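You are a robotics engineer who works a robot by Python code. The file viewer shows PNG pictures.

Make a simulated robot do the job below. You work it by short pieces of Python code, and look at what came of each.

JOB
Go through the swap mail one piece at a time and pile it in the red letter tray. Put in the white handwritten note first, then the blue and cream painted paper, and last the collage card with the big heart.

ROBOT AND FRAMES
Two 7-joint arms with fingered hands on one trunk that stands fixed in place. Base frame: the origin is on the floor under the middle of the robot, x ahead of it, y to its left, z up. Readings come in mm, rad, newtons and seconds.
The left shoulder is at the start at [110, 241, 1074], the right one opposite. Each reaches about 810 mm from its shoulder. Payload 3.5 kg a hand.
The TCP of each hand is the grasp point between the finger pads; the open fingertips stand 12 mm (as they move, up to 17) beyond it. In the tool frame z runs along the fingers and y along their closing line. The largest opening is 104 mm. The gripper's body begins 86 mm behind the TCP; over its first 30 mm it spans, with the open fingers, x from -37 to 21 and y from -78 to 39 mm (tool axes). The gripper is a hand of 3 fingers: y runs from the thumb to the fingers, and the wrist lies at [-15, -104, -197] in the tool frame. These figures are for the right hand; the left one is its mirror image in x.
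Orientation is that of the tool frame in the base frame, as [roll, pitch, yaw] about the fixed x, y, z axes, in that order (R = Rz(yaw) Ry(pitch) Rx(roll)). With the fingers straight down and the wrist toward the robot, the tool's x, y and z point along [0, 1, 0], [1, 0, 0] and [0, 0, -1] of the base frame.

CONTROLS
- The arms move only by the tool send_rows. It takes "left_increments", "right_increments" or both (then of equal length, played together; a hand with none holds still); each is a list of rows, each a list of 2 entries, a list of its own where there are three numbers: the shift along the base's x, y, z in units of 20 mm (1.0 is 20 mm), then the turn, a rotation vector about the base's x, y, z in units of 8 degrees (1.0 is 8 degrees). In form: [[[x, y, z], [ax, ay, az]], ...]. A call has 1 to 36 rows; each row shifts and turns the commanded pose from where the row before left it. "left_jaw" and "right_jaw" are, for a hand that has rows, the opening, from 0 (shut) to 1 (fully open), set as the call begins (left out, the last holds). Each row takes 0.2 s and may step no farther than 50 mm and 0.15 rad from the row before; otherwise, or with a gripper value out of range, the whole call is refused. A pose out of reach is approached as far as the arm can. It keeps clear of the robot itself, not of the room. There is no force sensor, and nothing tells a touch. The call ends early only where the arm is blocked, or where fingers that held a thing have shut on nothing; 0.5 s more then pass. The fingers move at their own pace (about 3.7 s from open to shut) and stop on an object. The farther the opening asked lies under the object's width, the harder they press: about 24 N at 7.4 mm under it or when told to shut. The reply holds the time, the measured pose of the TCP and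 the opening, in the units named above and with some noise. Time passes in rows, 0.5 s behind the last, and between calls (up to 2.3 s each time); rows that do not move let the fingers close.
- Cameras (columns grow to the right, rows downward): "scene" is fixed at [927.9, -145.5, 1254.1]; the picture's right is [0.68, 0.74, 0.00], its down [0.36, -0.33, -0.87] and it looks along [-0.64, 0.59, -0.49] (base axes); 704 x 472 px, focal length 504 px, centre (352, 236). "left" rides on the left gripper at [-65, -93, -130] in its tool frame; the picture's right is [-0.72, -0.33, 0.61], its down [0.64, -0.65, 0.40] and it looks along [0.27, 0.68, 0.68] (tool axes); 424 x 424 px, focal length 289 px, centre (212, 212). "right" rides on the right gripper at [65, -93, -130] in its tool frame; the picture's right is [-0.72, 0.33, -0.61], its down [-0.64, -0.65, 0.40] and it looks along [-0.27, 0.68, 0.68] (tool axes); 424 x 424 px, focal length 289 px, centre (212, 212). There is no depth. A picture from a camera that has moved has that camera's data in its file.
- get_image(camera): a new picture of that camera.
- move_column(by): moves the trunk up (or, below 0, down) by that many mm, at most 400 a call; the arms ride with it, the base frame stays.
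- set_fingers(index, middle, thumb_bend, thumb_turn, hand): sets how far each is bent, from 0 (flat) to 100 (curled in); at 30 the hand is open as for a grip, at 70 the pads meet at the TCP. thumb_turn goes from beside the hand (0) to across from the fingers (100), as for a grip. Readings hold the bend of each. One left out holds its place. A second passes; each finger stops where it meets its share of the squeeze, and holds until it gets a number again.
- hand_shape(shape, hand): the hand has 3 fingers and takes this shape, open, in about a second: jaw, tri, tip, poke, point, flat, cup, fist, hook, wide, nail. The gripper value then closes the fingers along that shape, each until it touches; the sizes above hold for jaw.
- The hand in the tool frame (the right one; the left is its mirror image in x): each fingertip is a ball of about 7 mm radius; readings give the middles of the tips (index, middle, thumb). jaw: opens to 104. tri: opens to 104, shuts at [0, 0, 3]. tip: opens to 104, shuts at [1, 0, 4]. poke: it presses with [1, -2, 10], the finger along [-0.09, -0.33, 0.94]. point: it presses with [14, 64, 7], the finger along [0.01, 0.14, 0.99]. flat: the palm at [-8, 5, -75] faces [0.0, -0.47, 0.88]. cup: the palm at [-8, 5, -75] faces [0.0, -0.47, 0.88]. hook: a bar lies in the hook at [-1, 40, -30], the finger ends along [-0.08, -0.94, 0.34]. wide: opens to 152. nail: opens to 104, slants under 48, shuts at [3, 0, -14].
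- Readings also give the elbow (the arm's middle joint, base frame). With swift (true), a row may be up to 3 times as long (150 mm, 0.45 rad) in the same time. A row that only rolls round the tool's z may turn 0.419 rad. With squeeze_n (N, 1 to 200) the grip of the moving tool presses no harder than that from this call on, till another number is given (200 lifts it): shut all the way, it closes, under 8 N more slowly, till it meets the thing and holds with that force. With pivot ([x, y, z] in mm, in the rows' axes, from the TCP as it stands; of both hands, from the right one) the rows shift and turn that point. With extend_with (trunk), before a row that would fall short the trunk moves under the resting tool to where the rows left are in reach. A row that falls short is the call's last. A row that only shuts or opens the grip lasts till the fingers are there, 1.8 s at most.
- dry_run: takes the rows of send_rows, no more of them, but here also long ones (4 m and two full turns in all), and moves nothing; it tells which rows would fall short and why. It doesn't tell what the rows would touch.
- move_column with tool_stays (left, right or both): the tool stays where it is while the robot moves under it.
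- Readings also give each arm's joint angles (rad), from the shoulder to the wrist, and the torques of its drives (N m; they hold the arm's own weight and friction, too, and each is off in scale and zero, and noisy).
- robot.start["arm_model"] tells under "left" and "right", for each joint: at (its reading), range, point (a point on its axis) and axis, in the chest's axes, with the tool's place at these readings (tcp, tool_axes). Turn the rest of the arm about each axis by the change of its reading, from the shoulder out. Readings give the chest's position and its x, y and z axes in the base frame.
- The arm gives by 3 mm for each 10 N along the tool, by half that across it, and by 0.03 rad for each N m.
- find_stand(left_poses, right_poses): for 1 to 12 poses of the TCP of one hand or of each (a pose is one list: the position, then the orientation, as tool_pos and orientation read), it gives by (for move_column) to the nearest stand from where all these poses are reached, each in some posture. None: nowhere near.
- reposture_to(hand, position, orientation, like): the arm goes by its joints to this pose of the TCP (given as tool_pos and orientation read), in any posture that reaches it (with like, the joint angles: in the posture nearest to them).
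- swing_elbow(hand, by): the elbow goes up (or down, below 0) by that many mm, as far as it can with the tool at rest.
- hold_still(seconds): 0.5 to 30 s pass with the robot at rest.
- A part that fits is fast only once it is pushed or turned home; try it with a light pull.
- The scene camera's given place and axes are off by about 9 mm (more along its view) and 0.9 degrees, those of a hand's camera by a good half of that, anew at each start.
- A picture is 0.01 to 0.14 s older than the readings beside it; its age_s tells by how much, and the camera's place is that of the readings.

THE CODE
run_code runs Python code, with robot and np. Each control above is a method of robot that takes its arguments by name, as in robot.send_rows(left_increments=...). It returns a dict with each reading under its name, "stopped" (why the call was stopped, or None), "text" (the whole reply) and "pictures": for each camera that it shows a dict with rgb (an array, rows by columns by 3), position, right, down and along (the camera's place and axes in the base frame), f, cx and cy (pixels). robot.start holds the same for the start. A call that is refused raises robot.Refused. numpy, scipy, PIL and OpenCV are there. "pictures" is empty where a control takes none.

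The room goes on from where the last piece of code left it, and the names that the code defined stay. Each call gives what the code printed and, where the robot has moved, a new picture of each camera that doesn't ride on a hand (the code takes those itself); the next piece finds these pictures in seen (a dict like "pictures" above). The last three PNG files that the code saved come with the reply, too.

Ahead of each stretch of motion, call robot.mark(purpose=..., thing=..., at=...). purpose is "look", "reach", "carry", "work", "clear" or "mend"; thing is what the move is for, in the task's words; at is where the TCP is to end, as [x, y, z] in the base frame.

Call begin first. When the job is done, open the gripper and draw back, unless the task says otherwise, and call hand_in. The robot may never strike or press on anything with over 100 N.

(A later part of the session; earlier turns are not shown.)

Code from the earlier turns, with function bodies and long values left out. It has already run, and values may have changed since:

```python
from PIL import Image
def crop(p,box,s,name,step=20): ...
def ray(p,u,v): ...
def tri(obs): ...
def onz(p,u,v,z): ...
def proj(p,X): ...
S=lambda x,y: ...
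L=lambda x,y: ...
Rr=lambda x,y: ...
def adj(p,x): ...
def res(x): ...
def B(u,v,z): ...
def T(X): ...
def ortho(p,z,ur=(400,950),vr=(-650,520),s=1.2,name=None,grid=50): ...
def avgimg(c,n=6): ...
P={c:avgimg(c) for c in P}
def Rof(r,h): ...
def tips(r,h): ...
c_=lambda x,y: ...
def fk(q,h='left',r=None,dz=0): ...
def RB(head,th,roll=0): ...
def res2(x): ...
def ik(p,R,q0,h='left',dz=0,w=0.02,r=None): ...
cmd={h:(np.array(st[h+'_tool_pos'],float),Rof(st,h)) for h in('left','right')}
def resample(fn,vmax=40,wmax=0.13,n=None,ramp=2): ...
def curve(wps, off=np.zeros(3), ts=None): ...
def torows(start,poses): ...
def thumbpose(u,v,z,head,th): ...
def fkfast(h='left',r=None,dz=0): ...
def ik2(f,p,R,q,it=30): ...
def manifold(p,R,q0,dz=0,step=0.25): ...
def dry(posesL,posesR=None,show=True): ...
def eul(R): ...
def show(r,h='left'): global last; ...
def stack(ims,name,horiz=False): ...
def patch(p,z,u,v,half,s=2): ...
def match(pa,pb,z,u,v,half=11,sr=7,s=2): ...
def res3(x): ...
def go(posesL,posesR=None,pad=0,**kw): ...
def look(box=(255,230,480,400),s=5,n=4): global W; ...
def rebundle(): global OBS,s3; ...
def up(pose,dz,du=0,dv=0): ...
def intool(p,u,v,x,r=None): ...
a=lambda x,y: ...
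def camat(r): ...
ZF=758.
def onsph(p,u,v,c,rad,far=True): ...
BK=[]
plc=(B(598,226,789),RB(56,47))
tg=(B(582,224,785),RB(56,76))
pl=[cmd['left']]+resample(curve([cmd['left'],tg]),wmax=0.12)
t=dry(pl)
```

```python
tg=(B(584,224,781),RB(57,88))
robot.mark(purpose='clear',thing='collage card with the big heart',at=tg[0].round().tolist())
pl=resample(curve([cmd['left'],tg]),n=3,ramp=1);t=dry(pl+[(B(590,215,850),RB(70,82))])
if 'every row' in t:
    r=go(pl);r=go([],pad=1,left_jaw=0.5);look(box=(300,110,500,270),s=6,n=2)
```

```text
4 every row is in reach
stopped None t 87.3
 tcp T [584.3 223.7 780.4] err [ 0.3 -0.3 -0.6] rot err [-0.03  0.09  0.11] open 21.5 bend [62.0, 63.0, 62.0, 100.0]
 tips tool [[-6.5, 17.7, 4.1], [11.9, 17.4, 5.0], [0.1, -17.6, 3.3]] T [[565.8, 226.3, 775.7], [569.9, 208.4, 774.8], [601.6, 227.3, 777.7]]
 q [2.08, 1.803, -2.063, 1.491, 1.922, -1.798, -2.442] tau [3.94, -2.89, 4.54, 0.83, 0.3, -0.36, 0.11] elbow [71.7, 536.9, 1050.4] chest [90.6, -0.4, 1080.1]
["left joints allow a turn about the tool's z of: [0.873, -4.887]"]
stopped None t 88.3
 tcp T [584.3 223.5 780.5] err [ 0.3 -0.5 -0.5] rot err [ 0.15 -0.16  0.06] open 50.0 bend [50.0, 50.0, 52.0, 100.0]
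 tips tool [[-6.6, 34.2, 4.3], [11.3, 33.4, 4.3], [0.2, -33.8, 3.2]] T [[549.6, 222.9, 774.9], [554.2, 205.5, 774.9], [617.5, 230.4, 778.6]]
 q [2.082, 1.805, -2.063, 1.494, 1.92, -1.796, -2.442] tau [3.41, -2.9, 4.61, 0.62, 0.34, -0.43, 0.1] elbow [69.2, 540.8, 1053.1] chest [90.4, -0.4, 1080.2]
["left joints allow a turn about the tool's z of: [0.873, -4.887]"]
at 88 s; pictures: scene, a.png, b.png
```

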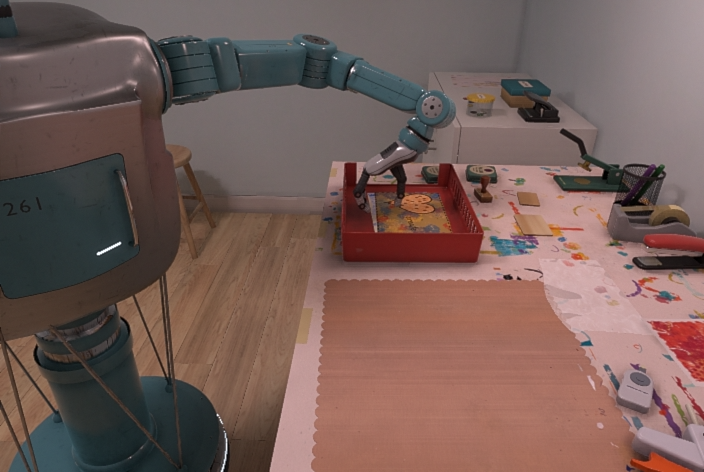

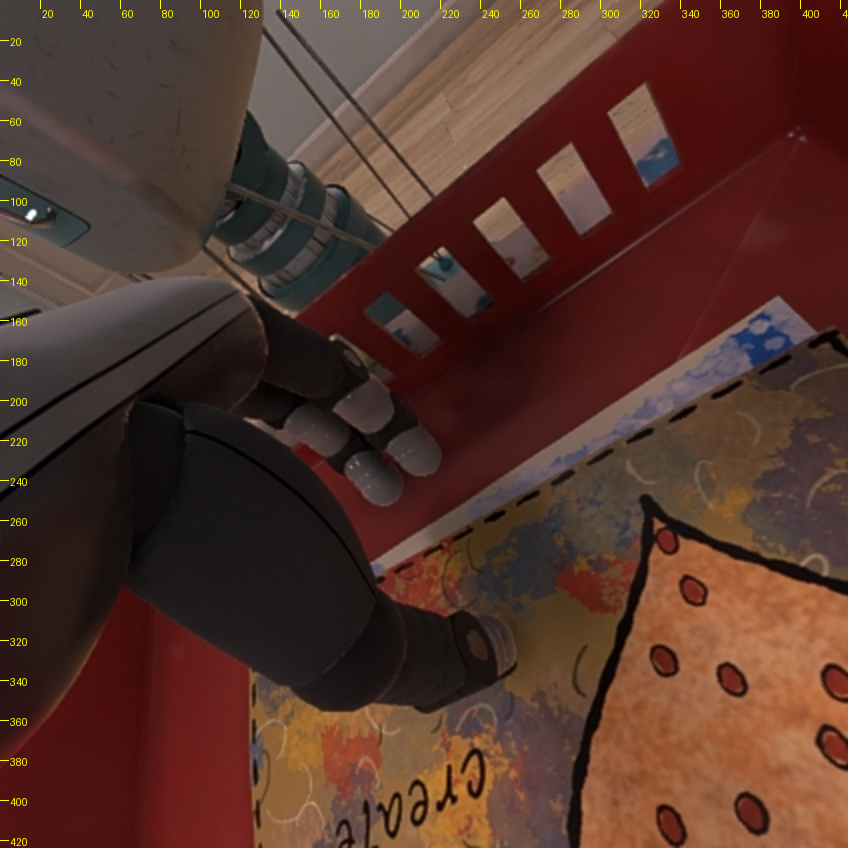

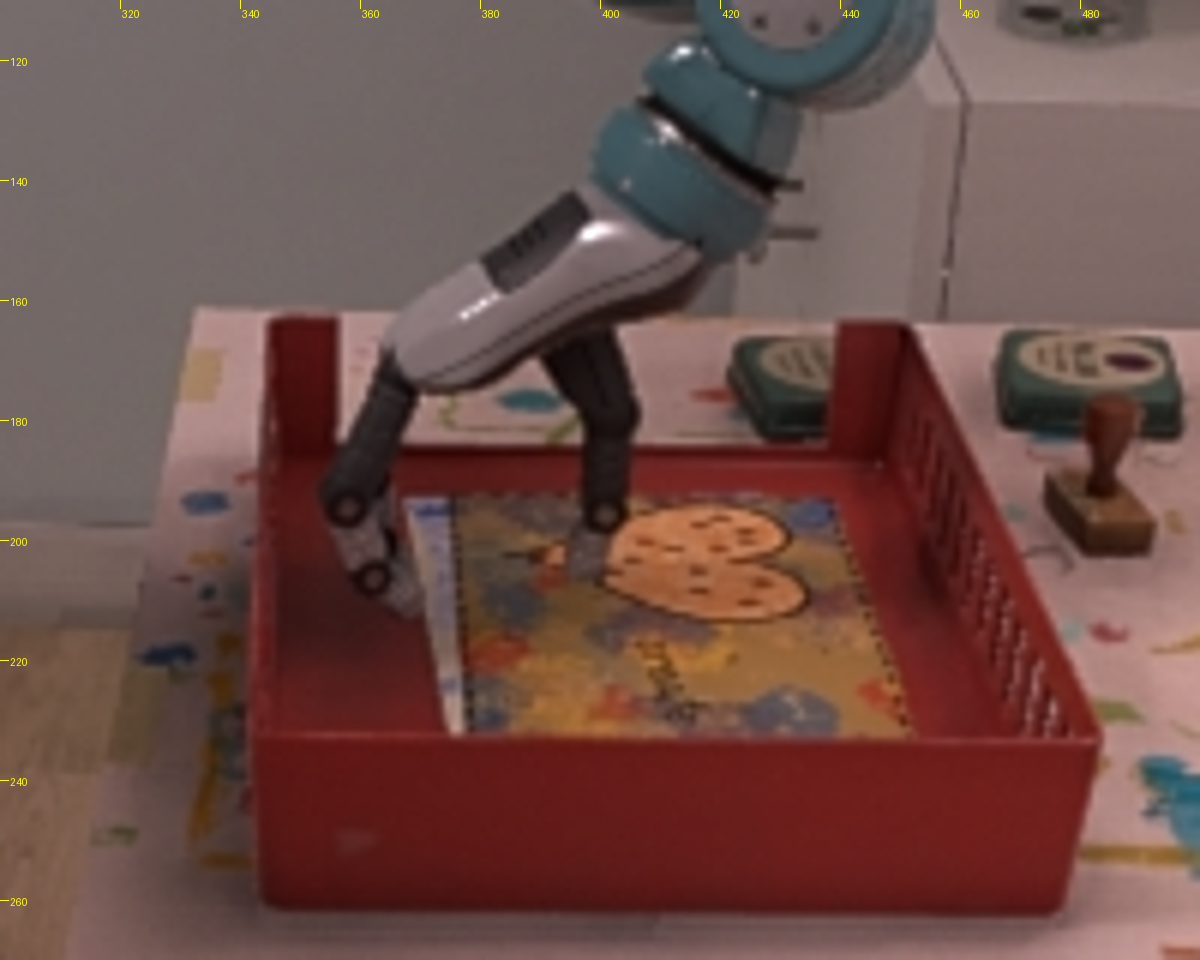

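```python
end=(B(520,90,950),RB(95,76))
robot.mark(purpose='clear',thing='red letter tray',at=end[0].round().tolist())
pl=resample(curve([cmd['left'],(B(586,208,858),RB(68,82)),end]),vmax=36,wmax=0.12,ramp=2)
for p,R in pl:print(T(p).round(),end=' ')
t=dry(pl)
if 'every row' in t:
    k=next(i for i,(p,R) in enumerate(pl) if p[2]>845)+1
    r=go(pl[:k]);r=go(pl[k:],left_jaw=1);look(box=(320,140,500,275),s=6)
    d=np.abs(W['scene']['rgb'].astype(int)-P['scene']['rgb']).astype(np.uint8)
    Image.fromarray(np.clip(d.astype(int)*3,0,255).astype(np.uint8)).resize((1408,944)).save('c.png')
```

```text
[585. 223. 793.] [586. 219. 816.] [586. 211. 850.] [582. 195. 881.] [570. 172. 905.] [554. 146. 923.] [538. 118. 938.] [526.  99. 946.] [520.  90. 950.] 9 every row is in reach
stopped None t 89.4
 tcp T [586.4 210.9 851.1] err [0.4 0.4 0.7] rot err [0.45 0.05 0.19] open 50.2 bend [50.0, 50.0, 52.0, 100.0]
 tips tool [[-6.6, 34.2, 4.3], [11.3, 33.4, 4.3], [0.2, -33.8, 3.2]] T [[553.0, 204.7, 842.2], [560.4, 188.4, 842.2], [618.0, 223.3, 852.6]]
 q [1.944, 1.888, -1.682, 1.656, 1.955, -1.866, -2.145] tau [3.01, -1.68, 4.82, 0.74, 0.47, -0.37, 0.05] elbow [44.0, 534.9, 1063.2] chest [91.9, 0.6, 1077.5]
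["left joints allow a turn about the tool's z of: [1.222, -2.967]"]
stopped None t 91.0
 tcp T [519.5  89.6 950.5] err [-0.5 -0.4  0.5] rot err [ 0.13  0.01 -0.07] open 103.3 bend [31.0, 30.0, 30.0, 97.0]
 tips tool [[-5.8, 57.8, 2.3], [10.4, 59.3, 3.9], [-0.2, -58.8, 1.5]] T [[479.4, 50.9, 934.2], [491.1, 39.6, 932.2], [556.3, 133.6, 963.4]]
 q [1.934, 1.843, -1.319, 2.129, 2.112, -1.716, -1.087] tau [3.65, -0.5, 3.89, -0.33, 0.49, 0.18, 0.06] elbow [53.4, 538.1, 1073.9] chest [89.3, -0.6, 1080.6]
["left joints allow a turn about the tool's z of: [0.524, -1.047]"]
at 91 s; pictures: scene, a.png, b.png, c.png
```

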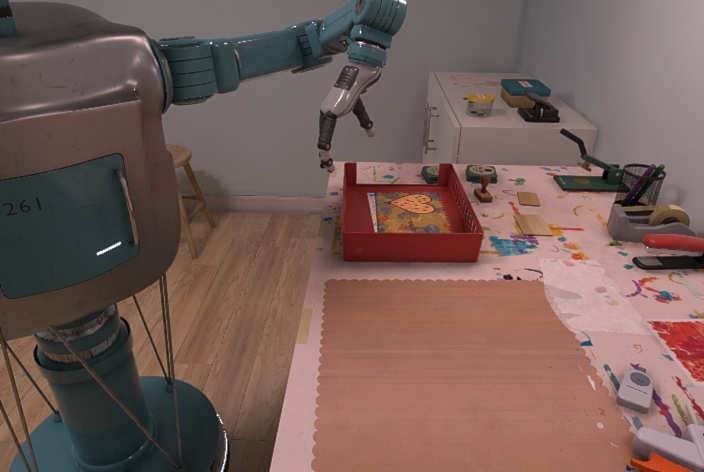

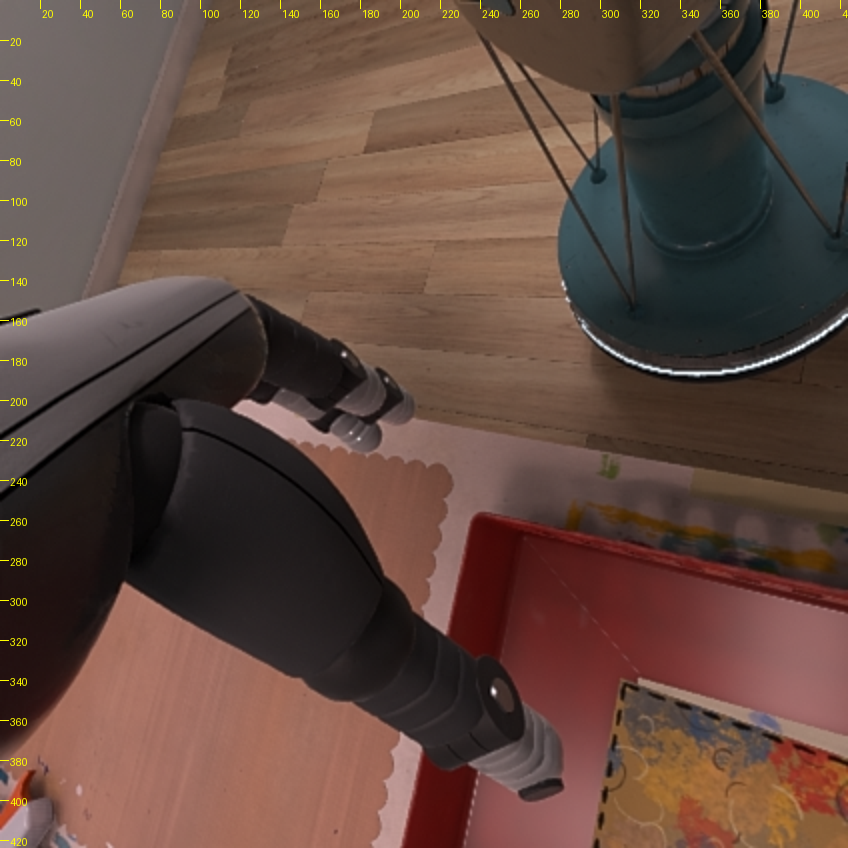

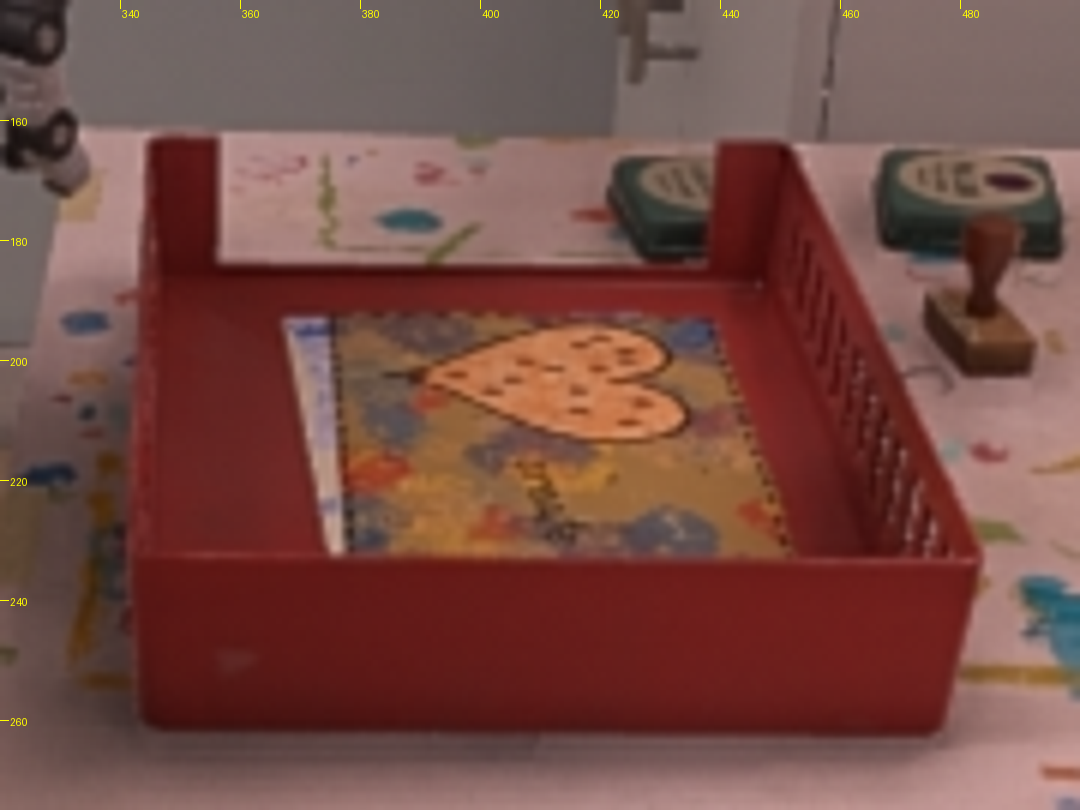

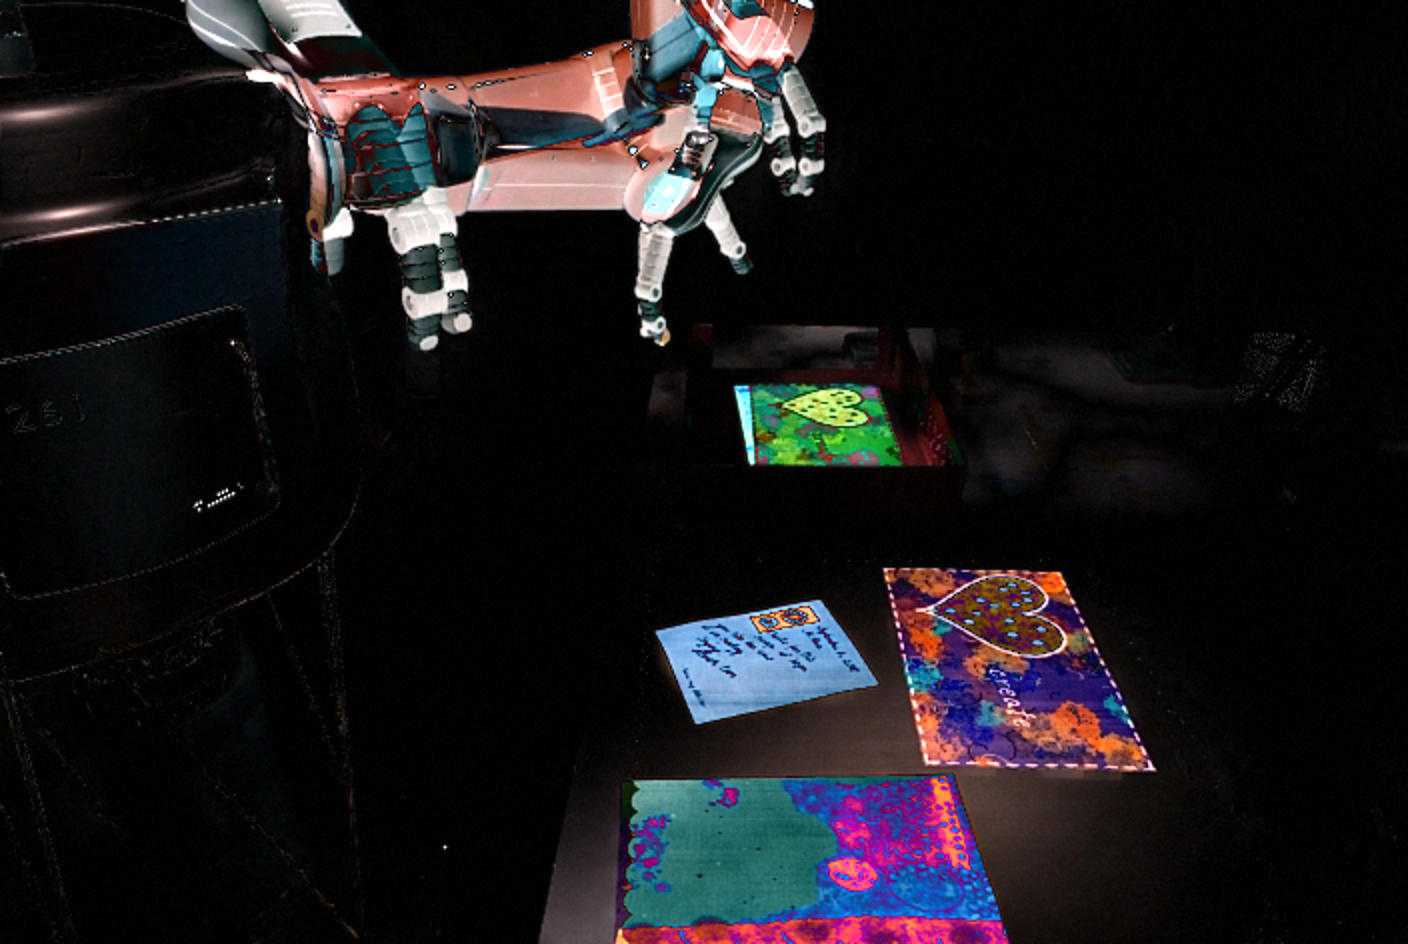

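Request:
hand_in()

```text
Handed in.
```

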